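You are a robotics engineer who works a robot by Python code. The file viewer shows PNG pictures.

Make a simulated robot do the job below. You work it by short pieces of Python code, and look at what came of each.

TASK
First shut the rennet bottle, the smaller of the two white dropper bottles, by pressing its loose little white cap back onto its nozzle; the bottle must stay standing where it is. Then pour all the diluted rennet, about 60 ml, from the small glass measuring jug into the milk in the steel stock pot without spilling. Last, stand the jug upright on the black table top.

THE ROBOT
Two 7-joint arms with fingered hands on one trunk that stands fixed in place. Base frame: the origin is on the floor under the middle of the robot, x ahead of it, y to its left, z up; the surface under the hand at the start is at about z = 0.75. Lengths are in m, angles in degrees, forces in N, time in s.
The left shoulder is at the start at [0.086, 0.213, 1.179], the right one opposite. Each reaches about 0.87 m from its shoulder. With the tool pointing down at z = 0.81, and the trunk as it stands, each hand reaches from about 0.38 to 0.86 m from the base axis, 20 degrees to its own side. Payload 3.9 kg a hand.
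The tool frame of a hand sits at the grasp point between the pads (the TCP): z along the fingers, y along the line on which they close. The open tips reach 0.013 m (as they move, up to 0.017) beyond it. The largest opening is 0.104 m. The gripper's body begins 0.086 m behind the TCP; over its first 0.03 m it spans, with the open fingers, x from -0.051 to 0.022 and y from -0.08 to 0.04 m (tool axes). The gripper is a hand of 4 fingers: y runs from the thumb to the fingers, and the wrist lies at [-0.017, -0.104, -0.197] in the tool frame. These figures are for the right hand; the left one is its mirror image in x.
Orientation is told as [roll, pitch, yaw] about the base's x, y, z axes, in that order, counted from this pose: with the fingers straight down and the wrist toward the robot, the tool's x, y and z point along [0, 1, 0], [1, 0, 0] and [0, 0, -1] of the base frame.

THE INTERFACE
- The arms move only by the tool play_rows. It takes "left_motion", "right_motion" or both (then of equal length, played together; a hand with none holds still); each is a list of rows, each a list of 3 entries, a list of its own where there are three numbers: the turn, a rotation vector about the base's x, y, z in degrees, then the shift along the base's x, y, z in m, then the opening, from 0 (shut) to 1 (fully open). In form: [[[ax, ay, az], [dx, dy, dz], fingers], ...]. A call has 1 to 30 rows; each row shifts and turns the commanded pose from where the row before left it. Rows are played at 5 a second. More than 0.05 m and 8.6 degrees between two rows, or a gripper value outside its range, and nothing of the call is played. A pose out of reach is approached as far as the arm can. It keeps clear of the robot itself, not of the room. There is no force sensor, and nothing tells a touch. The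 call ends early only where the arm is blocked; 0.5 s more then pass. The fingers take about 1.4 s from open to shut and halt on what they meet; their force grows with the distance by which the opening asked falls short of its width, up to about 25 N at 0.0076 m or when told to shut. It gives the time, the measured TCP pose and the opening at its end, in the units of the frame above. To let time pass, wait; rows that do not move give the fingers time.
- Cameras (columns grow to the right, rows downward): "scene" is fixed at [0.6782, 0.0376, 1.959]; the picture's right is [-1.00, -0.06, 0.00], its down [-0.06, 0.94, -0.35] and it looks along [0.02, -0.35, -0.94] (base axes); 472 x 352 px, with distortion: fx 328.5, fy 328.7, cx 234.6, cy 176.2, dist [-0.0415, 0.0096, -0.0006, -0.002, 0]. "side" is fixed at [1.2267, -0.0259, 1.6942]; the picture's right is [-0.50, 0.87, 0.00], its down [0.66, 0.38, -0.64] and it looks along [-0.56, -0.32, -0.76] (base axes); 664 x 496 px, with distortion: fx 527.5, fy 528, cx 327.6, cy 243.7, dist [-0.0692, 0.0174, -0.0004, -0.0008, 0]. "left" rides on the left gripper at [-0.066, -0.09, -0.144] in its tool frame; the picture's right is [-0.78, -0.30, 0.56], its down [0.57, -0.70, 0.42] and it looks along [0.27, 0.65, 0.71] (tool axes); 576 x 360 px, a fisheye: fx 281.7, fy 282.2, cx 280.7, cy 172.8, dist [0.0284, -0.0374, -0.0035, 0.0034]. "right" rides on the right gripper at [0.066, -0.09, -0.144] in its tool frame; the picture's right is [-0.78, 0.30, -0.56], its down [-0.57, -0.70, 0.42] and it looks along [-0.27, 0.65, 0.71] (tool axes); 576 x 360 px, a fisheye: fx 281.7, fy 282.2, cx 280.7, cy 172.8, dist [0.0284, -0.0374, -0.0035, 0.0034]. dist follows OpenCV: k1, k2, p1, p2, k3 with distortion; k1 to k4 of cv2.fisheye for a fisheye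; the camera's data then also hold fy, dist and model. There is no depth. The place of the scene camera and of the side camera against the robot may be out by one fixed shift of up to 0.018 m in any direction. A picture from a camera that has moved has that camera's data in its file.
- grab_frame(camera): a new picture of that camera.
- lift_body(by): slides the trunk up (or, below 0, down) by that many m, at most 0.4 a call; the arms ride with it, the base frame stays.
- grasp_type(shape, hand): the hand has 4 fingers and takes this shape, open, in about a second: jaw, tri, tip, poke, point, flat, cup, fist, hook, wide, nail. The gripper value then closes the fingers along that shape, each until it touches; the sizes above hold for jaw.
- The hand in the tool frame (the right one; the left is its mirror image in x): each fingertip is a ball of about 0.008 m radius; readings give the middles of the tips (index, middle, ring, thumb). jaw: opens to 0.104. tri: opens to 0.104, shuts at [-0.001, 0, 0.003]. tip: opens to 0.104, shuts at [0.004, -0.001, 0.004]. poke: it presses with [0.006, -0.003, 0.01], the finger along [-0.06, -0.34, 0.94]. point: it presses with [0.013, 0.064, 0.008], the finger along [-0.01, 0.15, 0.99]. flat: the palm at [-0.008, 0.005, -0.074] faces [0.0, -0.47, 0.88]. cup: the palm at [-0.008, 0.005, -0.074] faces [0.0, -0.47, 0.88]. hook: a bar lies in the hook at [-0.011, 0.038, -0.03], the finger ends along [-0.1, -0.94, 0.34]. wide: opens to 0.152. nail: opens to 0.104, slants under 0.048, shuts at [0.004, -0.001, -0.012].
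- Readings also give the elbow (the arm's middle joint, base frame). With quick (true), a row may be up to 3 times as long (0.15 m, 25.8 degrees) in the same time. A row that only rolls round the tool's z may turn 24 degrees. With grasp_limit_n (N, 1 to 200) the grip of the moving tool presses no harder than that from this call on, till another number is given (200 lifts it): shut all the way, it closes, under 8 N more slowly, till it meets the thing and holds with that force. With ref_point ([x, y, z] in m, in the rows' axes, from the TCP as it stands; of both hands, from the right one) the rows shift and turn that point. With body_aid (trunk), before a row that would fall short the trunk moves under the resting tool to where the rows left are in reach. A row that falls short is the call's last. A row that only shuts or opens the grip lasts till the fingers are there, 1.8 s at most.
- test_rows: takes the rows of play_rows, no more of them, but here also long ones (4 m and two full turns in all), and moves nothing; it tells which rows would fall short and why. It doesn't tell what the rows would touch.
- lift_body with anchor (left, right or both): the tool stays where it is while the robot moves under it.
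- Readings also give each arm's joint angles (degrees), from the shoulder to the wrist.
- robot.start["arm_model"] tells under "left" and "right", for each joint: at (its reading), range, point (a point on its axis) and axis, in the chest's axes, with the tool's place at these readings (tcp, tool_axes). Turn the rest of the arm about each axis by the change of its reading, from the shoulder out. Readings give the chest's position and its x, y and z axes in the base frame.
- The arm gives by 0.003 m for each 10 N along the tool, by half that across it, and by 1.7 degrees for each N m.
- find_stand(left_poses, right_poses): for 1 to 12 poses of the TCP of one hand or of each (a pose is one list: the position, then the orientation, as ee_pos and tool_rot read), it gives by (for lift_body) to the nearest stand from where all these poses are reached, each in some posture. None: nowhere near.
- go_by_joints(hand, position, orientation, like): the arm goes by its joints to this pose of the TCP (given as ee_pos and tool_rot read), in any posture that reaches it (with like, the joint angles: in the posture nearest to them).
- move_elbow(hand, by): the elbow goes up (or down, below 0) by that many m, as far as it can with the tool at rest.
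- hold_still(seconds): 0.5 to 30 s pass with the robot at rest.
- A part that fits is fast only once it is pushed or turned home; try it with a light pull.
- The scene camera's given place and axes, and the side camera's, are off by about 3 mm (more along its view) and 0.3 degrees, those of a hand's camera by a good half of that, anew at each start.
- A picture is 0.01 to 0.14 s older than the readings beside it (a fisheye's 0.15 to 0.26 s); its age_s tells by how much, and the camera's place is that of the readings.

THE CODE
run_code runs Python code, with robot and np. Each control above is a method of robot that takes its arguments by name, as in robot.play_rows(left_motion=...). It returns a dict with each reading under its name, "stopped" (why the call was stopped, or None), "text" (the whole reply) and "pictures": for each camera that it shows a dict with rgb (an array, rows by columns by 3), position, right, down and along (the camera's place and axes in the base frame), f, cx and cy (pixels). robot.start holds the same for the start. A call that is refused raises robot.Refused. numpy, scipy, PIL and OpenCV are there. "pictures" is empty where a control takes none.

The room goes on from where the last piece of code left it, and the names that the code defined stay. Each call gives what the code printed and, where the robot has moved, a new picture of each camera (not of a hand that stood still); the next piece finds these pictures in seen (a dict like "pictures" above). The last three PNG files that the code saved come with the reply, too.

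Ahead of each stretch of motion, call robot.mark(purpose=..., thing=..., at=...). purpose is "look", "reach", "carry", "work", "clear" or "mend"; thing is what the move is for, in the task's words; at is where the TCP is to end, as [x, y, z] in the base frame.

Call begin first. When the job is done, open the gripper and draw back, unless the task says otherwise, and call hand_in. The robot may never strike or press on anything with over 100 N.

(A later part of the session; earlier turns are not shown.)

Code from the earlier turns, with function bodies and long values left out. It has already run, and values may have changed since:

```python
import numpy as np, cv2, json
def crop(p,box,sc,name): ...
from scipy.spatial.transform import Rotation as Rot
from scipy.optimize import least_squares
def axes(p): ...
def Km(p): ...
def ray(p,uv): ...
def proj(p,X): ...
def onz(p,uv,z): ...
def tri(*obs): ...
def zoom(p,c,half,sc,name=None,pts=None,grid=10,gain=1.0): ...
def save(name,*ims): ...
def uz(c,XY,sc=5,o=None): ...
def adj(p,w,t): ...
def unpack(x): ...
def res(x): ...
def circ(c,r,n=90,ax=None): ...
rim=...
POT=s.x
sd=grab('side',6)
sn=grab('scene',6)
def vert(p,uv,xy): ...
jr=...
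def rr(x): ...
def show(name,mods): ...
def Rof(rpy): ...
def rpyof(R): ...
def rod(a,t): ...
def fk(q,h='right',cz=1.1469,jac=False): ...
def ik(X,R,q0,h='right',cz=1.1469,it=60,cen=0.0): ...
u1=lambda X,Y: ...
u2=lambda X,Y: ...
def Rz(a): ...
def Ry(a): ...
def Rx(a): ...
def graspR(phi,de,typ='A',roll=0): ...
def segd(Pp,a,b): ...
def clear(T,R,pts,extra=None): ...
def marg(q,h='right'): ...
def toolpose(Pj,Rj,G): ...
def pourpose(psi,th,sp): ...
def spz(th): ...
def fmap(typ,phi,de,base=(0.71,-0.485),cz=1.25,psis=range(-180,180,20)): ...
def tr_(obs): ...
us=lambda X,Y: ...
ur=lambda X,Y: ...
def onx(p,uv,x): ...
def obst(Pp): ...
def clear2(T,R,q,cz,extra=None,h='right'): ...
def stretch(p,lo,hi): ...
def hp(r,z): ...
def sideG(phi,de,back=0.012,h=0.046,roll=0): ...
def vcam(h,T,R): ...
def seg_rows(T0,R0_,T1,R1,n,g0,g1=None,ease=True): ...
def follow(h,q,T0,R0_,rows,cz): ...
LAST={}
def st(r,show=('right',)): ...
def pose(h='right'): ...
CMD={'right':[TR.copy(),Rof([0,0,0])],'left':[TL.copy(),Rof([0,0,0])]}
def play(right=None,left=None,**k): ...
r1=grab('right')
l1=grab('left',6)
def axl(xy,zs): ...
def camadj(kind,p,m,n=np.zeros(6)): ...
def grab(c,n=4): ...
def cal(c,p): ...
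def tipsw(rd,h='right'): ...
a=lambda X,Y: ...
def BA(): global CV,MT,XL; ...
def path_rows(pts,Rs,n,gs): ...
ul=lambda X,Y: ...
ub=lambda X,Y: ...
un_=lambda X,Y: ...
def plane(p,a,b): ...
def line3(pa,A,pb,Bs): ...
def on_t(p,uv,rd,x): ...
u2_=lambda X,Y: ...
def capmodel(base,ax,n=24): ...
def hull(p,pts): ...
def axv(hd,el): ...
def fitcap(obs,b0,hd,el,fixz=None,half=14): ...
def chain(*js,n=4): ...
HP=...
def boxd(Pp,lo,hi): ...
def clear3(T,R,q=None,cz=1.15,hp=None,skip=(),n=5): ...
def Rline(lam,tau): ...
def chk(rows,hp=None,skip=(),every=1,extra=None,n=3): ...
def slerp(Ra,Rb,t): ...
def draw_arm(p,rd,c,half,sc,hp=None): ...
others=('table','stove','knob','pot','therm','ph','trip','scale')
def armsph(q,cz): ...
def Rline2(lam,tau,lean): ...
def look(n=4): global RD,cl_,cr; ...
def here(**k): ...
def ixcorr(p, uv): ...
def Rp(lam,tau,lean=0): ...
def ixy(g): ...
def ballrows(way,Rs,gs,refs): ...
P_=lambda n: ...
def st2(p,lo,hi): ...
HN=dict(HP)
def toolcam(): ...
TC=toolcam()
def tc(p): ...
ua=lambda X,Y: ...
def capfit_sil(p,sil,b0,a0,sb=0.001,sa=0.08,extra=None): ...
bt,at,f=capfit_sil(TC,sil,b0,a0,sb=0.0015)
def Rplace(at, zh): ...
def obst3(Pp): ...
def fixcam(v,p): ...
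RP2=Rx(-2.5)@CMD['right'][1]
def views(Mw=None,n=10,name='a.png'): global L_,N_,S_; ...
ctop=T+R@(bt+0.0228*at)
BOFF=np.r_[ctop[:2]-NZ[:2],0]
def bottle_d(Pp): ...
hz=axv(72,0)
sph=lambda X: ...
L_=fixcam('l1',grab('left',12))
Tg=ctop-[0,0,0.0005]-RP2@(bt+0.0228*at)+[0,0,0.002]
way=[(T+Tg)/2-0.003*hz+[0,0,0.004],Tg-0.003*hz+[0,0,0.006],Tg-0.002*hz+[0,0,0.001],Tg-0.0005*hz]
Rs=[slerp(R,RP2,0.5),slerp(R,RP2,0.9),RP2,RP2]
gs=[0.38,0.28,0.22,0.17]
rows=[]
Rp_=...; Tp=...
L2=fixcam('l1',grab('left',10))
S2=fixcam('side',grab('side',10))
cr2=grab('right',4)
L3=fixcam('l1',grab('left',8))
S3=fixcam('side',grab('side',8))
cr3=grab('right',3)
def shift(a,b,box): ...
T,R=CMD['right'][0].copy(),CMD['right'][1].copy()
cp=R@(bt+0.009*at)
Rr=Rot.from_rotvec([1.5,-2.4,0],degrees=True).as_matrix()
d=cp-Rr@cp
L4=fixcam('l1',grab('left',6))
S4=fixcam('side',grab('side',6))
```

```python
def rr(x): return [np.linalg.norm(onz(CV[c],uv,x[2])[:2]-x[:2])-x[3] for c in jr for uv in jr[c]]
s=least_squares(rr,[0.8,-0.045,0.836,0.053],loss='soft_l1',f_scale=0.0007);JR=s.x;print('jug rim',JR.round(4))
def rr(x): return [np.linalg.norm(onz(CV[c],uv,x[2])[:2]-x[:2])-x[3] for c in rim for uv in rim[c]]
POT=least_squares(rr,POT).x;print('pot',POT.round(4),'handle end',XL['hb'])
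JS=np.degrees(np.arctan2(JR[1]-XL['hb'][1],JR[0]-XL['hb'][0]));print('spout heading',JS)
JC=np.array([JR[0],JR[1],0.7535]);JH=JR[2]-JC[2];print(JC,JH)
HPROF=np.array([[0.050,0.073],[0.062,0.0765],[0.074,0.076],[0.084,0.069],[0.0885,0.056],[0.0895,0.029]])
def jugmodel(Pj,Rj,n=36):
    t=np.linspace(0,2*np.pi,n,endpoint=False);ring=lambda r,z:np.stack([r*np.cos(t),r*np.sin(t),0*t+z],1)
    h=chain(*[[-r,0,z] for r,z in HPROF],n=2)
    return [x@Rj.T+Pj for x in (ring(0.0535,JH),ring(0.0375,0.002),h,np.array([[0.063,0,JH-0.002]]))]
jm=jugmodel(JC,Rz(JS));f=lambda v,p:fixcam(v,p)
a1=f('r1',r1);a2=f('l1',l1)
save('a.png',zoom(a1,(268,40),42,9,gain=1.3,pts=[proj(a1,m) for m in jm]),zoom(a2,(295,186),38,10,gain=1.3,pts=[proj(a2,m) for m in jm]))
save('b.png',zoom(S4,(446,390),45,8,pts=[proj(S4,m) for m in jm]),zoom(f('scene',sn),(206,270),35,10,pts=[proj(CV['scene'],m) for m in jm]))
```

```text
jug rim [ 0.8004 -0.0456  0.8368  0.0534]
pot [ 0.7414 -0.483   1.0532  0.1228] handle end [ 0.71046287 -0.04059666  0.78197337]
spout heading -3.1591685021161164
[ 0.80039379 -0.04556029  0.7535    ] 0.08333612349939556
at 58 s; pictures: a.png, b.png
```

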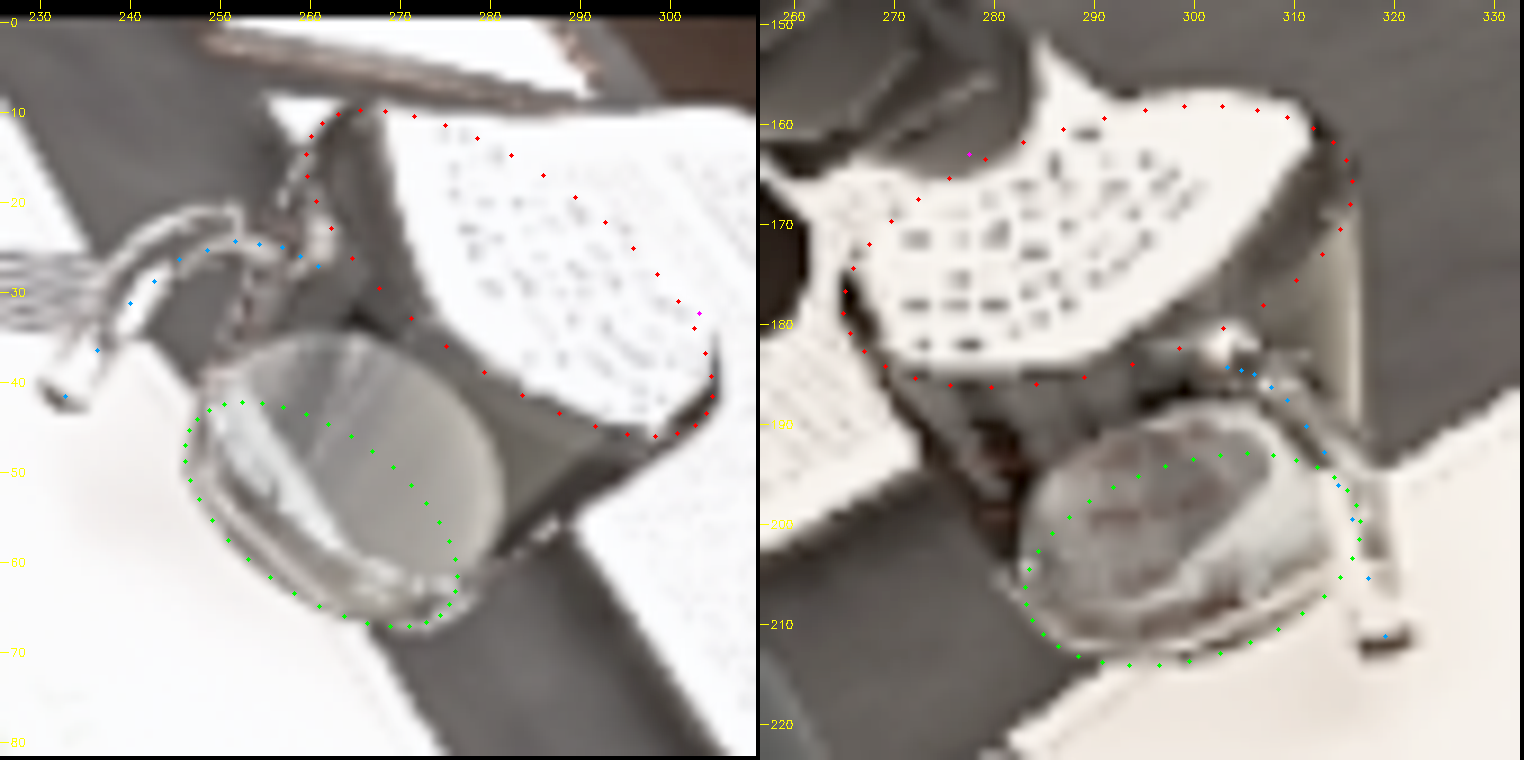

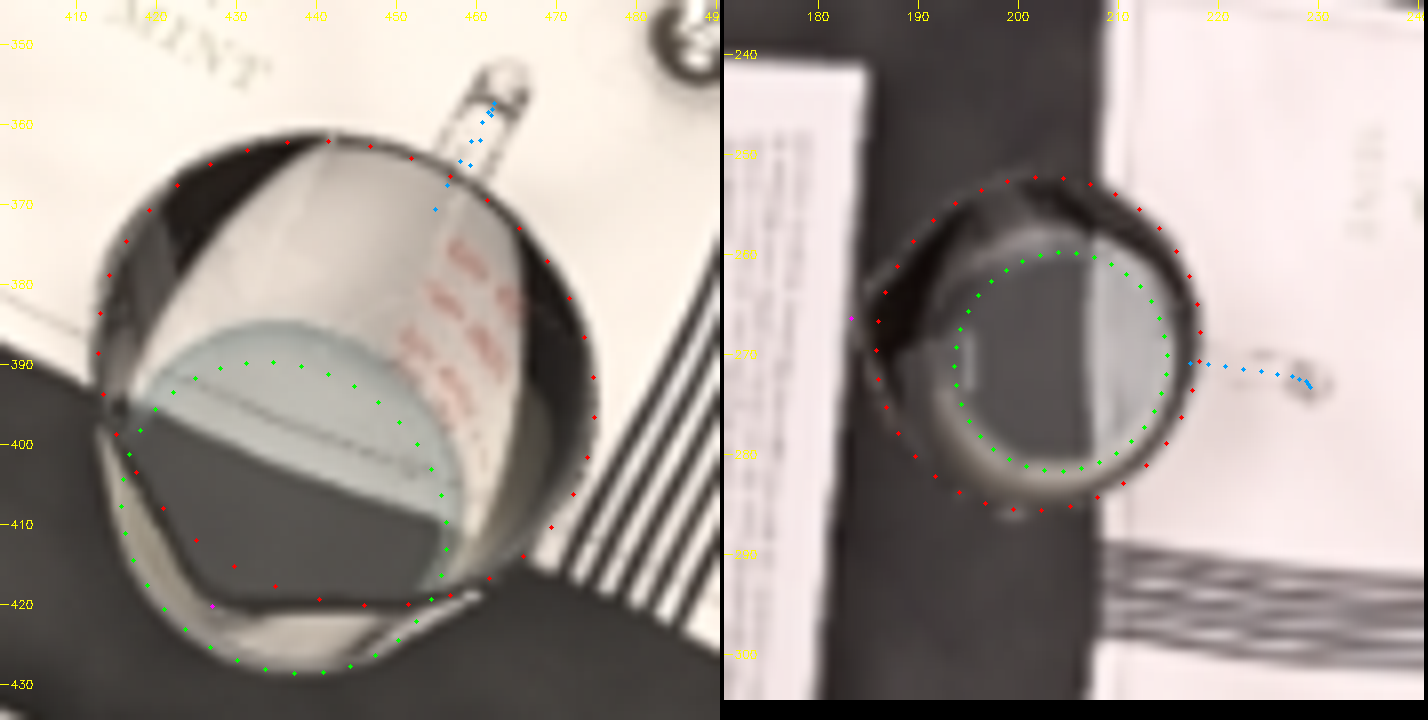

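```python
def HW(w):
    e=(w-0.104)/2;k=lambda y,f:y+np.sign(y)*e*f
    H=dict(HP)
    H['index']=chain([0.016,0.031,-0.081,.012],[0.013,k(0.049,.55),-0.037,.010],[0.012,k(0.056,.8),-0.014,.009],[0.012,k(0.059,1),0.003,.008])
    H['middle']=chain([-0.011,0.031,-0.078,.012],[-0.011,k(0.06,.5),-0.038,.011],[-0.011,k(0.065,.8),-0.012,.010],[-0.011,k(0.06,1),0.004,.008])
    H['ring']=chain([-0.037,0.028,-0.082,.012],[-0.036,k(0.055,.5),-0.042,.011],[-0.035,k(0.062,.8),-0.016,.010],[-0.035,k(0.06,1),0.0,.008])
    H['thumb']=chain([0.005,-0.03,-0.086,.018],[0.003,k(-0.046,.5),-0.046,.015],[0.001,k(-0.055,.8),-0.018,.011],[0,k(-0.06,1),0.001,.009])
    return H
def jugd(Pj):   # jug frame
    r=np.hypot(Pj[:,0],Pj[:,1]);h=np.clip(Pj[:,2],0,JH);body=np.hypot((r-(0.0372+0.0163*h/JH))*0.981,np.maximum(Pj[:,2]-JH,0))*np.sign(r-(0.0372+0.0163*h/JH))
    hp_=[[-r_,0,z+0.0015] for r_,z in HPROF];return body,np.min([segd(Pj,hp_[i],hp_[i+1]) for i in range(5)],0)-0.0057
def contacts(G,w):
    out=[]
    for k,v in HW(w).items():
        if k in('wrist','cam'): continue
        Pj=v[:,:3]@G[1].T+G[0];b_,h_=jugd(Pj);b_=b_-v[:,3];i=b_.argmin();ang=np.degrees(np.arcsin(-(Pj[i,:2]@G[1][:2,2])/np.linalg.norm(G[1][:2,2])/np.linalg.norm(Pj[i,:2])))
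        out.append(f"{k}:{b_[i]*1000:.0f}mm@{i},{ang:.0f}deg h{Pj[i,2]*1000:.0f}"+(f" handle {(h_-v[:,3]).min()*1000:.0f}" if k=='thumb' else ''))
    return ' | '.join(out)
for de in (15,20,25):
    for back in (0.0,0.006,0.012):
        G=sideG(72,de,back,h=0.011+0.035*np.cos(np.radians(de)));print(de,back,contacts(G,0.104))
_o4=obst3
def obst3(Pp):
    d=_o4(Pp);d['paper']=boxd(Pp,[0.874,-0.145,0.75],[1.09,0.13,0.764]);d['drop']=segd(Pp,[0.736,0.128,0.76],[0.736,0.128,0.89])-0.022;return d
for phi,de in ((68,20),(72,18),(76,18)):
    G=sideG(phi,de,0.006,h=0.0445);T,R_=toolpose(JC,Rz(JS),G)
    for cz in (1.147,1.11):
        print(phi,de,cz,round(np.linalg.norm(T+R_@[-0.017,-0.104,-0.197]-[0.079,-0.222,cz]),3))
        for q_ in ([45,10,0,40,80,-20,20],[45,20,-30,40,90,-20,20],[55,30,-70,40,130,-20,20]):
            q,e,pts=ik(T,R_,q_,cz=cz);print('    ',q.round(),round(e,4),pts[3].round(2),clear3(T,R_,q,cz,HW(0.118),skip=[('ring','table')],n=4))
```

```text
15 0.0 index:-3mm@6,22deg h63 | middle:8mm@12,-1deg h33 | ring:13mm@12,9deg h11 | thumb:-2mm@6,31deg h55 handle 6 | palm:14mm@0,77deg h72
15 0.006 index:-0mm@7,22deg h62 | middle:8mm@12,5deg h33 | ring:14mm@12,14deg h11 | thumb:1mm@7,29deg h53 handle 9 | palm:20mm@0,77deg h72
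15 0.012 index:2mm@9,18deg h59 | middle:9mm@12,10deg h33 | ring:16mm@12,19deg h11 | thumb:4mm@9,24deg h49 handle 12 | palm:26mm@0,78deg h72
20 0.0 index:-4mm@5,26deg h67 | middle:8mm@12,0deg h32 | ring:13mm@12,11deg h11 | thumb:-3mm@6,30deg h57 handle 4 | palm:10mm@0,76deg h79
20 0.006 index:-1mm@6,26deg h64 | middle:8mm@12,6deg h32 | ring:15mm@12,17deg h11 | thumb:0mm@6,35deg h57 handle 7 | palm:16mm@0,77deg h79
20 0.012 index:2mm@7,26deg h62 | middle:9mm@12,11deg h32 | ring:17mm@12,22deg h11 | thumb:3mm@7,34deg h54 handle 11 | palm:22mm@0,78deg h79
25 0.0 index:-5mm@4,30deg h70 | middle:8mm@12,1deg h31 | ring:14mm@12,14deg h11 | thumb:-4mm@5,35deg h61 handle 2 | palm:6mm@0,76deg h84
25 0.006 index:-2mm@5,30deg h67 | middle:9mm@12,7deg h31 | ring:16mm@12,19deg h11 | thumb:-1mm@6,34deg h58 handle 6 | palm:12mm@0,77deg h84
25 0.012 index:1mm@6,30deg h65 | middle:10mm@12,12deg h31 | ring:18mm@12,24deg h11 | thumb:3mm@7,33deg h55 handle 10 | palm:18mm@0,77deg h84
68 20 1.147 0.621
     [ 40.   5. -10.  49.  55. -16.  34.] 0.0 [ 0.29 -0.22  0.94] [(0.013, 'ring', 'paper'), (0.019, 'middle', 'paper'), (0.026, 'middle', 'table'), (0.027, 'palm', 'table')]
     [ 41.  12. -28.  49.  53.  -8.  54.] 0.0 [ 0.29 -0.24  0.95] [(0.013, 'ring', 'paper'), (0.019, 'middle', 'paper'), (0.026, 'middle', 'table'), (0.027, 'palm', 'table')]
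     [ 58.  28. -71.  50. 127.   8.  25.] 0.0002 [ 0.34 -0.29  1.03] [(0.013, 'ring', 'paper'), (0.019, 'middle', 'paper'), (0.026, 'middle', 'table'), (0.027, 'palm', 'table')]
68 20 1.11 0.604
     [ 37.   4.  -9.  57.  41. -20.  47.] 0.0 [ 0.28 -0.22  0.9 ] [(0.013, 'ring', 'paper'), (0.019, 'middle', 'paper'), (0.026, 'middle', 'table'), (0.027, 'palm', 'table')]
     [ 38.  12. -24.  57.  38. -14.  65.] 0.0 [ 0.28 -0.25  0.9 ] [(0.013, 'ring', 'paper'), (0.019, 'middle', 'paper'), (0.026, 'middle', 'table'), (0.027, 'palm', 'table')]
     [ 69.  34. -89.  58. 140.  15.  31.] 0.0 [ 0.36 -0.3   1.04] [(0.013, 'ring', 'paper'), (0.019, 'middle', 'paper'), (0.026, 'middle', 'table'), (0.027, 'palm', 'table')]
72 18 1.147 0.632
     [ 43.   6.  -6.  44.  76. -21.  13.] 0.0 [ 0.3  -0.22  0.96] [(0.009, 'ring', 'paper'), (0.018, 'middle', 'paper'), (0.024, 'palm', 'table'), (0.027, 'middle', 'table')]
     [ 45.  15. -26.  45.  94. -13.  16.] 0.0002 [ 0.31 -0.25  0.97] [(0.009, 'ring', 'paper'), (0.018, 'middle', 'paper'), (0.024, 'palm', 'table'), (0.027, 'middle', 'table')]
     [ 49.  20. -39.  43. 119. -10.   4.] 0.0001 [ 0.32 -0.27  0.99] [(0.009, 'ring', 'paper'), (0.018, 'middle', 'paper'), (0.024, 'palm', 'table'), (0.027, 'middle', 'table')]
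72 18 1.11 0.615
     [ 40.   8. -12.  55.  61. -21.  33.] 0.0 [ 0.29 -0.23  0.91] [(0.009, 'ring', 'paper'), (0.018, 'middle', 'paper'), (0.024, 'palm', 'table'), (0.027, 'middle', 'table')]
     [ 43.  19. -34.  55.  66. -10.  51.] 0.0002 [ 0.3  -0.27  0.93] [(0.009, 'ring', 'paper'), (0.018, 'middle', 'paper'), (0.024, 'palm', 'table'), (0.027, 'middle', 'table')]
     [ 57.  31. -63.  55. 127.   2.  22.] 0.0 [ 0.33 -0.31  0.99] [(0.009, 'ring', 'paper'), (0.018, 'middle', 'paper'), (0.024, 'palm', 'table'), (0.027, 'middle', 'table')]
76 18 1.147 0.641
     [ 48.   7.  -2.  36.  87. -27.  -1.] 0.0002 [ 0.32 -0.22  0.98] [(0.007, 'ring', 'paper'), (0.017, 'middle', 'paper'), (0.024, 'palm', 'table'), (0.027, 'middle', 'table')]
     [ 49.  12. -17.  36. 102. -23.  -2.] 0.0001 [ 0.32 -0.24  0.98] [(0.007, 'ring', 'paper'), (0.017, 'middle', 'paper'), (0.024, 'palm', 'table'), (0.027, 'middle', 'table')]
     [ 52.  17. -30.  33. 123. -21.  -9.] 0.0001 [ 0.33 -0.25  1.  ] [(0.007, 'ring', 'paper'), (0.017, 'middle', 'paper'), (0.024, 'palm', 'table'), (0.027, 'middle', 'table')]
76 18 1.11 0.624
     [ 43.   9.  -9.  50.  73. -26.  21.] 0.0001 [ 0.3  -0.23  0.92] [(0.007, 'ring', 'paper'), (0.017, 'middle', 'paper'), (0.024, 'palm', 'table'), (0.027, 'middle', 'table')]
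     [ 46.  19. -30.  51.  90. -16.  25.] 0.0001 [ 0.31 -0.27  0.94] [(0.007, 'ring', 'paper'), (0.017, 'middle', 'paper'), (0.024, 'palm', 'table'), (0.027, 'middle', 'table')]
     [ 53.  27. -50.  49. 126. -10.   9.] 0.0001 [ 0.33 -0.29  0.98] [(0.007, 'ring', 'paper'), (0.017, 'middle', 'paper'), (0.024, 'palm', 'table'), (0.027, 'middle', 'table')]
at 58 s; pictures: none, as the robot has not moved
```

```python
G=sideG(72,15,0.003,h=0.0445);HG=HW(0.10)
t_=np.linspace(0,2*np.pi,16,endpoint=False)
JS_=np.vstack([np.c_[r*np.cos(t_),r*np.sin(t_),0*t_+z,0*t_] for r,z in ((0.054,JH),(0.046,0.042),(0.038,0))]+[[[0.063,0,JH,0]]]+[[[-r,0,z,0.006]] for r,z in HPROF])
def withjug(G): H=dict(HG);H['jug']=np.c_[(JS_[:,:3]-G[0])@G[1],JS_[:,3]];return H
HJ=withjug(G);SP=np.array([0.062,0,JH-0.002])
def spz(th): return np.interp(th,[0,30,60,80,110],[1.17,1.15,1.115,1.10,1.095])
for cz in (1.147,1.25,1.33):
  for psis in ((-40,-45,-55,-65,-70),(-50,-60,-70,-80,-85),(-60,-70,-85,-95,-100)):
    q=np.array([20,40,10,100,30,-70,90.]);print('cz',cz,psis)
    for th,psi in zip((0,30,60,85,108),psis):
        sp=np.array([0.735,-0.50,spz(th)])-0.02*Rz(psi)[:,0];Pj,Rj=pourpose(psi,th,sp);T,R_=toolpose(Pj,Rj,G)
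        q,e,pts=ik(T,R_,q,cz=cz,cen=0.15)
        print('   ',th,round(e,3),q.round().astype(int),clear3(T,R_,q,cz,HJ,n=2))
```

```text
cz 1.147 (-40, -45, -55, -65, -70)
    0 0.0 [ 18  37  18 108  29 -55  89] [(0.031, 'jug', 'pot'), (0.033, 'ring', 'pot')]
    30 0.0 [ 33  44  16 103  38 -87 108] [(0.028, 'ring', 'pot'), (0.034, 'jug', 'pot')]
    60 0.0 [  48   48   10   85   50 -104  129] [(0.023, 'ring', 'pot'), (0.031, 'middle', 'pot')]
    85 0.0 [  62   51    6   61   61 -108  143] [(0.034, 'middle', 'pot'), (0.038, 'index', 'pot')]
    108 0.013 [  83   60  -24   27   93 -103  145] [(0.036, 'jug', 'pot'), (0.044, 'index', 'pot')]
cz 1.147 (-50, -60, -70, -80, -85)
    0 0.0 [ 21  33  12 109   9 -58 101] [(0.031, 'jug', 'pot'), (0.032, 'jug', 'therm')]
    30 0.0 [ 39  31  12 102  12 -93 116] [(0.022, 'jug', 'therm'), (0.028, 'ring', 'pot')]
    60 0.0 [  56   27   20   84   15 -109  130] [(0.023, 'ring', 'pot'), (0.031, 'jug', 'therm')]
    85 0.0 [  70   27   33   64   13 -113  142] [(0.034, 'middle', 'pot'), (0.038, 'index', 'pot')]
    108 0.0 [  82   35   49   41   12 -110  149] [(0.036, 'jug', 'pot'), (0.044, 'index', 'pot')]
cz 1.147 (-60, -70, -85, -95, -100)
    0 0.0 [ 25  29   7 106  -8 -63 111] [(0.022, 'jug', 'therm'), (0.028, 'thumb', 'therm')]
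    30 0.0 [ 45  21  12  97  -6 -93 119] [(0.017, 'jug', 'therm'), (0.028, 'ring', 'pot')]
    60 0.0 [  65   14   27   77  -13 -104  134] [(0.023, 'ring', 'pot'), (0.031, 'jug', 'therm')]
    85 0.0 [  80   15   49   62  -18 -104  144] [(0.034, 'middle', 'pot'), (0.034, 'ring', 'therm')]
    108 0.0 [  90   21   71   52  -21 -103  150] [(0.036, 'jug', 'pot'), (0.044, 'index', 'pot')]
cz 1.25 (-40, -45, -55, -65, -70)
    0 0.0 [ 10  30  15 106  26 -42  85] [(0.031, 'jug', 'pot'), (0.033, 'ring', 'pot')]
    30 0.0 [ 22  34  16 105  32 -78 104] [(0.028, 'ring', 'pot'), (0.034, 'jug', 'pot')]
    60 0.0 [ 37  38  15  89  41 -98 123] [(0.023, 'ring', 'pot'), (0.031, 'middle', 'pot')]
    85 0.0 [  50   41   16   68   50 -105  138] [(0.034, 'middle', 'pot'), (0.038, 'index', 'pot')]
    108 0.0 [  72   48   13   25   58 -103  136] [(0.036, 'jug', 'pot'), (0.044, 'index', 'pot')]
cz 1.25 (-50, -60, -70, -80, -85)
    0 0.0 [ 12  24  11 105   3 -45 100] [(0.031, 'jug', 'pot'), (0.032, 'jug', 'therm')]
    30 0.0 [ 29  20  14 103   5 -82 112] [(0.022, 'jug', 'therm'), (0.028, 'ring', 'pot')]
    60 0.0 [  46   18   24   88    9 -101  125] [(0.023, 'ring', 'pot'), (0.031, 'jug', 'therm')]
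    85 0.0 [  60   19   39   70    9 -107  137] [(0.034, 'middle', 'pot'), (0.038, 'index', 'pot')]
    108 0.0 [  71   27   55   51   11 -108  143] [(0.036, 'jug', 'pot'), (0.044, 'index', 'pot')]
cz 1.25 (-60, -70, -85, -95, -100)
    0 0.0 [ 16  19   8 102 -18 -48 113] [(0.022, 'jug', 'therm'), (0.028, 'thumb', 'therm')]
    30 0.0 [ 34  12  14  98 -12 -81 118] [(0.017, 'jug', 'therm'), (0.028, 'ring', 'pot')]
    60 0.0 [ 53   7  30  82 -14 -95 133] [(0.023, 'ring', 'pot'), (0.031, 'jug', 'therm')]
    85 0.0 [ 68   8  50  70 -15 -98 142] [(0.034, 'middle', 'pot'), (0.034, 'ring', 'therm')]
    108 0.0 [  79   15   71   60  -15 -100  145] [(0.036, 'jug', 'pot'), (0.044, 'index', 'pot')]
cz 1.33 (-40, -45, -55, -65, -70)
    0 0.0 [  5  27  12  99  25 -31  82] [(0.031, 'jug', 'pot'), (0.033, 'ring', 'pot')]
    30 0.0 [ 16  29  16 102  29 -69 100] [(0.028, 'ring', 'pot'), (0.034, 'jug', 'pot')]
    60 0.0 [ 30  31  17  88  36 -91 118] [(0.023, 'ring', 'pot'), (0.031, 'middle', 'pot')]
    85 0.0 [  44   34   21   68   44 -100  132] [(0.034, 'middle', 'pot'), (0.038, 'index', 'pot')]
    108 0.0 [ 65  45  19  25  54 -99 131] [(0.036, 'jug', 'pot'), (0.044, 'index', 'pot')]
cz 1.33 (-50, -60, -70, -80, -85)
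    0 0.0 [  8  18  11  98  -2 -33  98] [(0.031, 'jug', 'pot'), (0.032, 'jug', 'therm')]
    30 0.0 [ 22  14  15 100   1 -71 110] [(0.022, 'jug', 'therm'), (0.028, 'ring', 'pot')]
    60 0.0 [ 39  13  26  87   7 -92 123] [(0.023, 'ring', 'pot'), (0.031, 'jug', 'therm')]
    85 0.0 [  52   15   40   71   10 -100  134] [(0.034, 'middle', 'pot'), (0.038, 'index', 'pot')]
    108 0.0 [  63   24   55   52   14 -102  139] [(0.036, 'jug', 'pot'), (0.044, 'index', 'pot')]
cz 1.33 (-60, -70, -85, -95, -100)
    0 0.0 [ 12  11  11  94 -26 -35 114] [(0.022, 'jug', 'therm'), (0.028, 'thumb', 'therm')]
    30 0.0 [ 27   7  15  96 -15 -70 118] [(0.017, 'jug', 'therm'), (0.028, 'ring', 'pot')]
    60 0.0 [ 46   3  30  82 -14 -87 133] [(0.023, 'ring', 'pot'), (0.031, 'jug', 'therm')]
    85 0.0 [ 59   5  50  71 -11 -92 141] [(0.034, 'middle', 'pot'), (0.034, 'ring', 'therm')]
    108 0.0 [ 69  12  69  62  -8 -95 144] [(0.036, 'jug', 'pot'), (0.044, 'index', 'pot')]
at 58 s; pictures: none, as the robot has not moved
```

```python
T0,Ra=CMD['right'][0].copy(),CMD['right'][1].copy()
TG,RG=toolpose(JC,Rz(JS),G);print(TG,rpyof(RG))
W1=np.array([0.665,-0.165,0.94])
rel=[[[0,0,0],[0,0,0],0.17],[[0,0,0],(-0.002*hz+[0,0,0.001]).tolist(),0.28],[[0,0,0],(-0.003*hz+[0,0,0.006]).tolist(),0.32]]
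T1=T0+sum(np.array(r_[1]) for r_ in rel)
rows=rel+path_rows([T1,T1+[0,-0.008,0.04],[0.47,-0.30,0.95],[0.57,-0.22,0.97],W1],[Ra,Ra,slerp(Ra,RG,0.4),slerp(Ra,RG,0.8),RG],15,[0.32,0.4,0.7,1,1])
o=follow('right',LAST['right_joint angles'],T0,Ra,rows,1.147)
for i,(T,R,q,e,p) in enumerate(o): print(i,T.round(3),q.round().astype(int),clear3(T-(BOFF if i<6 else 0),R,q,1.147,HN,n=2))
print(max(np.linalg.norm(r_[1]) for r_ in rows),robot.test_rows(right_motion=rows)['text'][:60])
```

```text
[ 0.79931091 -0.04835803  0.798     ] [ 75.          0.        -21.1591685]
0 [ 0.433 -0.319  0.853] [-34  36  19 121 103 -43  30] [(0.0, 'middle', 'rennet'), (0.002, 'ring', 'rennet')]
1 [ 0.432 -0.321  0.854] [-33  34  20 121 102 -45  31] [(0.002, 'middle', 'rennet'), (0.004, 'ring', 'rennet')]
2 [ 0.431 -0.324  0.86 ] [-33  32  21 122 100 -48  32] [(0.005, 'middle', 'rennet'), (0.007, 'thumb', 'rennet')]
3 [ 0.431 -0.328  0.872] [-32  31  23 123  99 -50  34] [(0.012, 'thumb', 'rennet'), (0.014, 'middle', 'rennet')]
4 [ 0.431 -0.331  0.889] [-32  30  26 125  98 -52  37] [(0.022, 'middle', 'rennet'), (0.022, 'thumb', 'rennet')]
5 [ 0.433 -0.33   0.908] [-31  29  27 127  96 -54  40] [(0.028, 'ring', 'rennet'), (0.031, 'middle', 'rennet')]
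6 [ 0.444 -0.321  0.929] [-29  29  27 130  92 -54  43] [(0.033, 'ring', 'rennet'), (0.045, 'middle', 'rennet')]
7 [ 0.464 -0.305  0.947] [-26  29  25 132  87 -52  46] [(0.044, 'ring', 'rennet'), (0.063, 'middle', 'rennet')]
8 [ 0.483 -0.289  0.955] [-22  30  21 132  82 -50  49] [(0.058, 'ring', 'rennet'), (0.073, 'palm', 'rennet')]
9 [ 0.506 -0.27   0.962] [-18  30  17 131  75 -48  53] [(0.075, 'palm', 'rennet'), (0.077, 'ring', 'rennet')]
10 [ 0.53  -0.25   0.967] [-13  30  12 130  69 -46  56] [(0.078, 'palm', 'rennet'), (0.089, 'wrist', 'rennet')]
11 [ 0.555 -0.23   0.97 ] [ -8  30   7 127  63 -45  59] [(0.081, 'palm', 'rennet'), (0.086, 'wrist', 'rennet')]
12 [ 0.579 -0.214  0.97 ] [ -4  29   4 124  59 -44  60] [(0.086, 'wrist', 'rennet'), (0.087, 'palm', 'rennet')]
13 [ 0.601 -0.2    0.966] [  0  28   1 120  55 -43  61] [(0.082, 'w6', 'rennet'), (0.083, 'wrist', 'rennet')]
14 [ 0.622 -0.188  0.96 ] [  4  27  -2 116  53 -41  61] [(0.077, 'w6', 'rennet'), (0.078, 'wrist', 'rennet')]
15 [ 0.64  -0.178  0.952] [  7  26  -4 112  52 -39  60] [(0.075, 'w6', 'rennet'), (0.076, 'wrist', 'rennet')]
16 [ 0.655 -0.17   0.945] [  9  25  -5 109  52 -38  59] [(0.069, 'fore', 'rennet'), (0.074, 'w6', 'rennet')]
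17 [ 0.665 -0.165  0.94 ] [ 11  25  -6 106  51 -37  59] [(0.062, 'fore', 'rennet'), (0.076, 'w6', 'rennet')]
0.03228763325267709 every row is in reach
right fingertips at the last pose, as
at 58 s; pictures: scene, side
```

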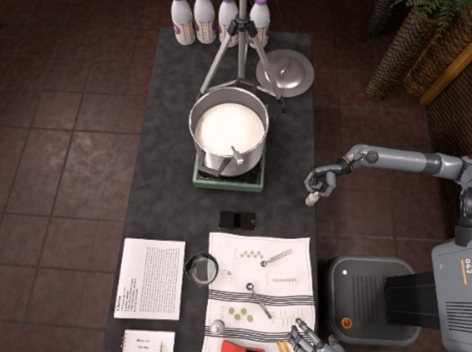

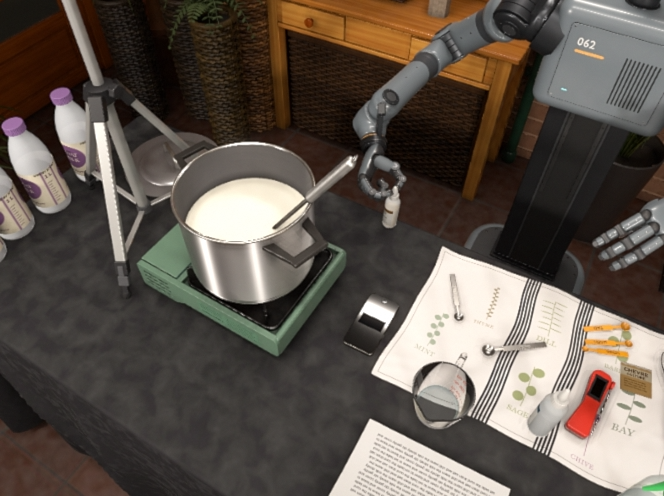

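```python
robot.mark(purpose='clear',thing='rennet bottle',at=[0.431,-0.331,0.89])
robot.mark(purpose='reach',thing='measuring jug',at=W1.tolist())
r=play(rows,grasp_limit_n=18)
r=st(robot.grasp_type(shape='wide',hand='right'))
L5=fixcam('l1',grab('left',6));S5=fixcam('side',grab('side',6));rj1=grab('right',6);cr=cal('right',rj1);RJ1=dict(LAST)
print('bottle shift since start',shift(fixcam('l1',l1),L5,(510,168,540,212)),shift(sd,S5,(378,202,404,232)))
c=proj(cr,JC+[0,0,0.04]);print(c)
save('a.png',zoom(cr,c,75,7,gain=1.2,pts=[proj(cr,m) for m in jm]),zoom(S5,(392,206),(12,25),18))
```

```text
stopped: None clock 62.4 chest [0.0, 0.0007, 1.1476]
right [0.6664, -0.1648, 0.9391] [74.9, -0.2, -20.9] w 0.0991 q [12.0, 37.2, -15.6, 106.2, 50.9, -26.5, 70.4] elbow [0.1574, -0.3889, 0.9226]
  tips [[0.0123, 0.0587, 0.0026], [-0.0103, -0.004, -0.0465], [-0.0297, -0.0068, -0.0546], [-0.0012, -0.0613, 0.0013]]
stopped: None clock 63.3 chest [-0.0001, 0.0006, 1.1476]
right [0.6663, -0.1652, 0.9394] [75.0, -0.1, -21.0] w 0.1491 q [11.9, 37.1, -15.5, 106.3, 50.7, -26.6, 70.5] elbow [0.1574, -0.3889, 0.9226]
  tips [[0.0148, 0.0814, -0.0143], [-0.0113, 0.0784, -0.01], [-0.036, 0.0743, -0.0119], [0.0006, -0.0833, -0.0141]]
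bottle shift since start [ 0.88 -1.34] [-5.06 24.12]
[276.31216405 251.97529849]
at 63 s; pictures: scene, right, side, a.png
```

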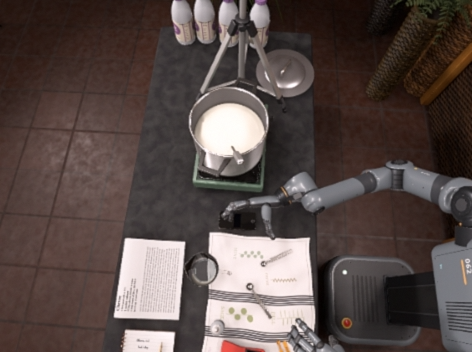

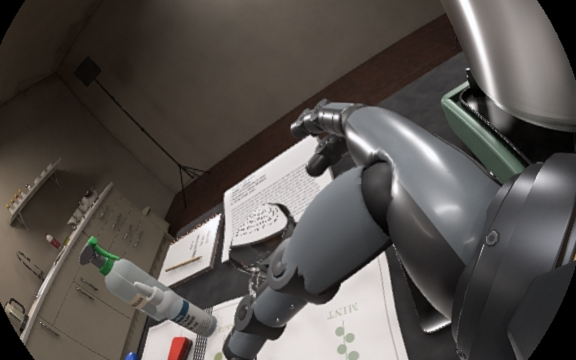

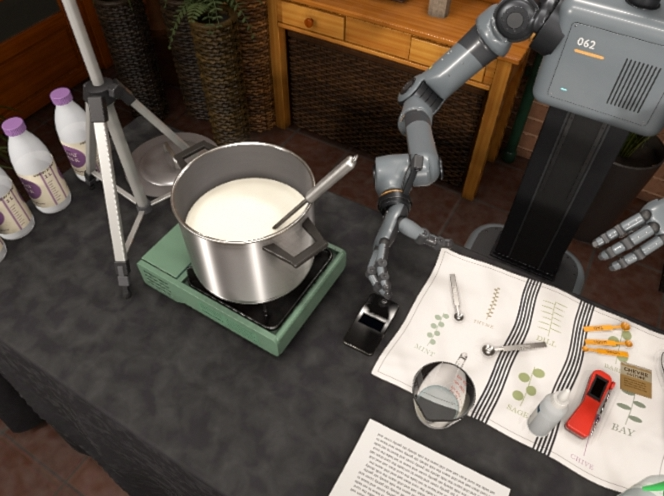

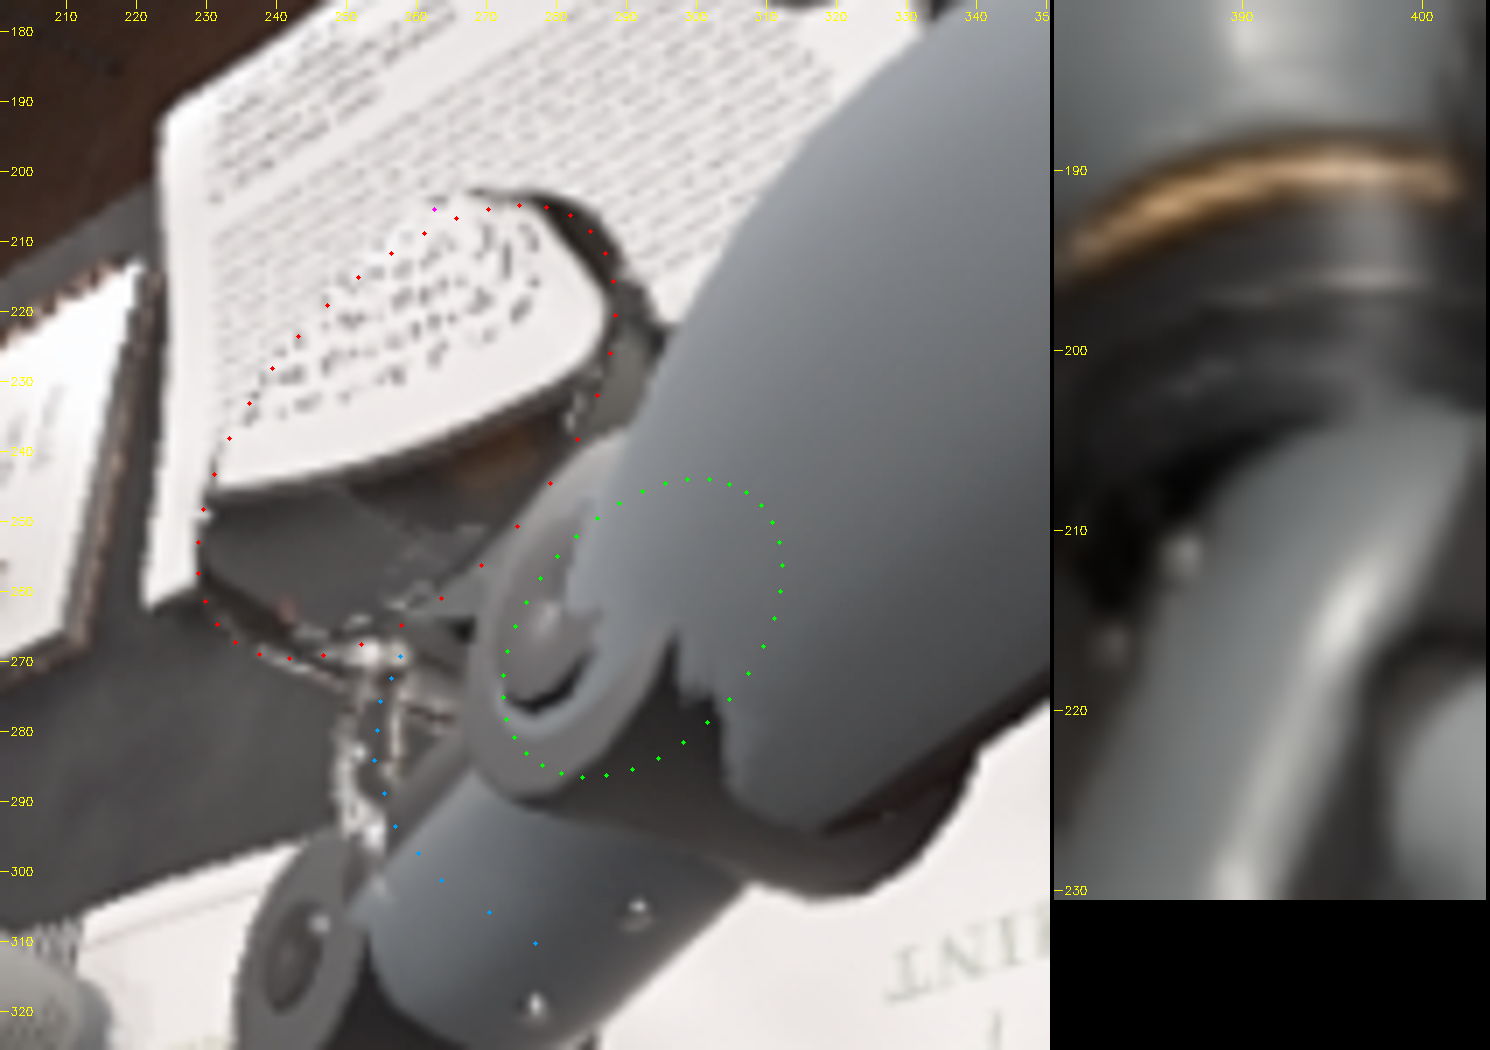

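```python
print(here(hp=HW(0.15)))
def swivels(T,R,q,cz,n=7,span=45):
    out=[];q=ik(T,R,q,cz=cz)[0];out.append(q)
    for sg in (1,-1):
        qq=q.copy();prev=None
        for i in range(n):
            J=fk(qq,'right',cz,True)[3];v=np.linalg.svd(J)[2][-1]
            if prev is None: v=v*np.sign(v[2])*sg
            elif v@prev<0: v=-v
            prev=v;qq=ik(T,R,qq+v*span/n*1.5,cz=cz)[0];out.append(qq)
    return out
fw=Rz(JS+72)[:,0];yt=RG[:,1]
PRE=TG-0.075*fw+0.012*yt+[0,0,0.018];print(PRE)
T0=CMD['right'][0].copy()
pts=[T0,[0.745,-0.145,0.915],[0.782,-0.13,0.86],PRE]
rows=path_rows(pts,[RG]*4,10,[1,0.9,0.8,0.77])
o=follow('right',LAST['right_joint angles'],*CMD['right'],rows,1.1476)
oth=others+('paper','drop')
for T,R,q,e,p in o[1::2]+[(TG,RG,o[-1][2],0,0)]:
    L=[(round(fk(qq,cz=1.1476)[2][3][1],2),round(fk(qq,cz=1.1476)[2][3][2],2),clear3(T,R,qq,1.1476,HG,skip=oth,n=1)[0][0]) for qq in swivels(T,R,q,1.1476,4)]
    print(T.round(3),'own',[float(x) for x in L[0]],[tuple(map(float,x)) for x in sorted(L,key=lambda x:x[1])])
    print('      ',clear3(T,R,ik(T,R,q,cz=1.1476)[0],1.1476,HW(0.118),skip=['rennet'],n=3))
```

```text
[(0.063, 'fore', 'rennet'), (0.077, 'wrist', 'rennet'), (0.078, 'w6', 'rennet'), (0.096, 'index', 'ph'), (0.096, 'palm', 'pot')]
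[ 0.78342989 -0.12263315  0.816     ]
[ 0.696 -0.158  0.936] own [-0.38, 0.93, 0.052] [(-0.26, 0.88, 0.057), (-0.3, 0.89, 0.051), (-0.21, 0.89, 0.067), (-0.34, 0.91, 0.05), (-0.38, 0.93, 0.052), (-0.4, 0.95, 0.054), (-0.42, 0.97, 0.052), (-0.43, 0.98, 0.048), (-0.43, 0.99, 0.041)]
       [(0.084, 'index', 'ph'), (0.087, 'palm', 'ph'), (0.094, 'palm', 'pot')]
[ 0.736 -0.148  0.92 ] own [-0.36, 0.94, 0.038] [(-0.25, 0.9, 0.044), (-0.21, 0.9, 0.058), (-0.29, 0.91, 0.035), (-0.33, 0.92, 0.034), (-0.36, 0.94, 0.038), (-0.38, 0.96, 0.043), (-0.4, 0.98, 0.046), (-0.4, 0.99, 0.044), (-0.41, 0.99, 0.041)]
       [(0.08, 'w6', 'stove'), (0.083, 'wrist', 'stove'), (0.084, 'palm', 'ph')]
[ 0.772 -0.136  0.887] own [-0.34, 0.96, 0.026] [(-0.29, 0.92, 0.023), (-0.25, 0.92, 0.033), (-0.22, 0.92, 0.048), (-0.32, 0.94, 0.02), (-0.34, 0.96, 0.026), (-0.36, 0.98, 0.034), (-0.37, 0.99, 0.04), (-0.38, 1.0, 0.04), (-0.38, 1.0, 0.037)]
       [(0.049, 'w6', 'stove'), (0.053, 'wrist', 'stove'), (0.071, 'w6', 'pot')]
[ 0.783 -0.127  0.845] own [-0.32, 0.96, 0.011] [(-0.27, 0.93, 0.018), (-0.24, 0.93, 0.03), (-0.22, 0.93, 0.045), (-0.3, 0.94, 0.01), (-0.32, 0.96, 0.011), (-0.34, 0.98, 0.018), (-0.35, 0.99, 0.026), (-0.35, 1.0, 0.032), (-0.35, 1.01, 0.038)]
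       [(0.027, 'w6', 'stove'), (0.031, 'wrist', 'stove'), (0.051, 'ring', 'paper')]
[ 0.783 -0.123  0.816] own [-0.3, 0.95, 0.006] [(-0.23, 0.93, 0.037), (-0.28, 0.94, 0.013), (-0.25, 0.94, 0.024), (-0.2, 0.94, 0.051), (-0.3, 0.95, 0.006), (-0.31, 0.97, 0.006), (-0.32, 0.98, 0.01), (-0.33, 0.99, 0.015), (-0.33, 1.0, 0.021)]
       [(0.022, 'ring', 'table'), (0.024, 'w6', 'stove'), (0.026, 'palm', 'scale')]
[ 0.799 -0.048  0.798] own [-0.24, 0.97, 0.065] [(-0.2, 0.96, 0.08), (-0.24, 0.97, 0.065), (-0.22, 0.97, 0.071), (-0.19, 0.97, 0.089), (-0.18, 0.98, 0.098), (-0.25, 0.98, 0.061), (-0.25, 0.99, 0.061), (-0.25, 1.0, 0.064), (-0.25, 1.01, 0.068)]
       [(0.004, 'ring', 'table'), (0.007, 'ring', 'paper'), (0.017, 'middle', 'paper')]
at 63 s; pictures: none, as the robot has not moved
```

```python
import inspect
print(HP.keys(), others, oth, HPROF, SP, fw, yt)
look()
S6=fixcam('side',grab('side'));N6=fixcam('scene',grab('scene'));L6=fixcam('l1',grab('left'))
save('a.png',S6['rgb'],N6['rgb']);save('b.png',cr['rgb'],L6['rgb'])
```

```text
dict_keys(['index', 'middle', 'ring', 'thumb', 'palm', 'wrist', 'cam']) ('table', 'stove', 'knob', 'pot', 'therm', 'ph', 'trip', 'scale') ('table', 'stove', 'knob', 'pot', 'therm', 'ph', 'trip', 'scale', 'paper', 'drop') [[0.05   0.073 ]
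 [0.062  0.0765]
 [0.074  0.076 ]
 [0.084  0.069 ]
 [0.0885 0.056 ]
 [0.0895 0.029 ]] [0.062      0.         0.08133612] [0.36096006 0.93258127 0.        ] [ 0.93258127 -0.36096006  0.        ]
at 63 s; pictures: a.png, b.png
```

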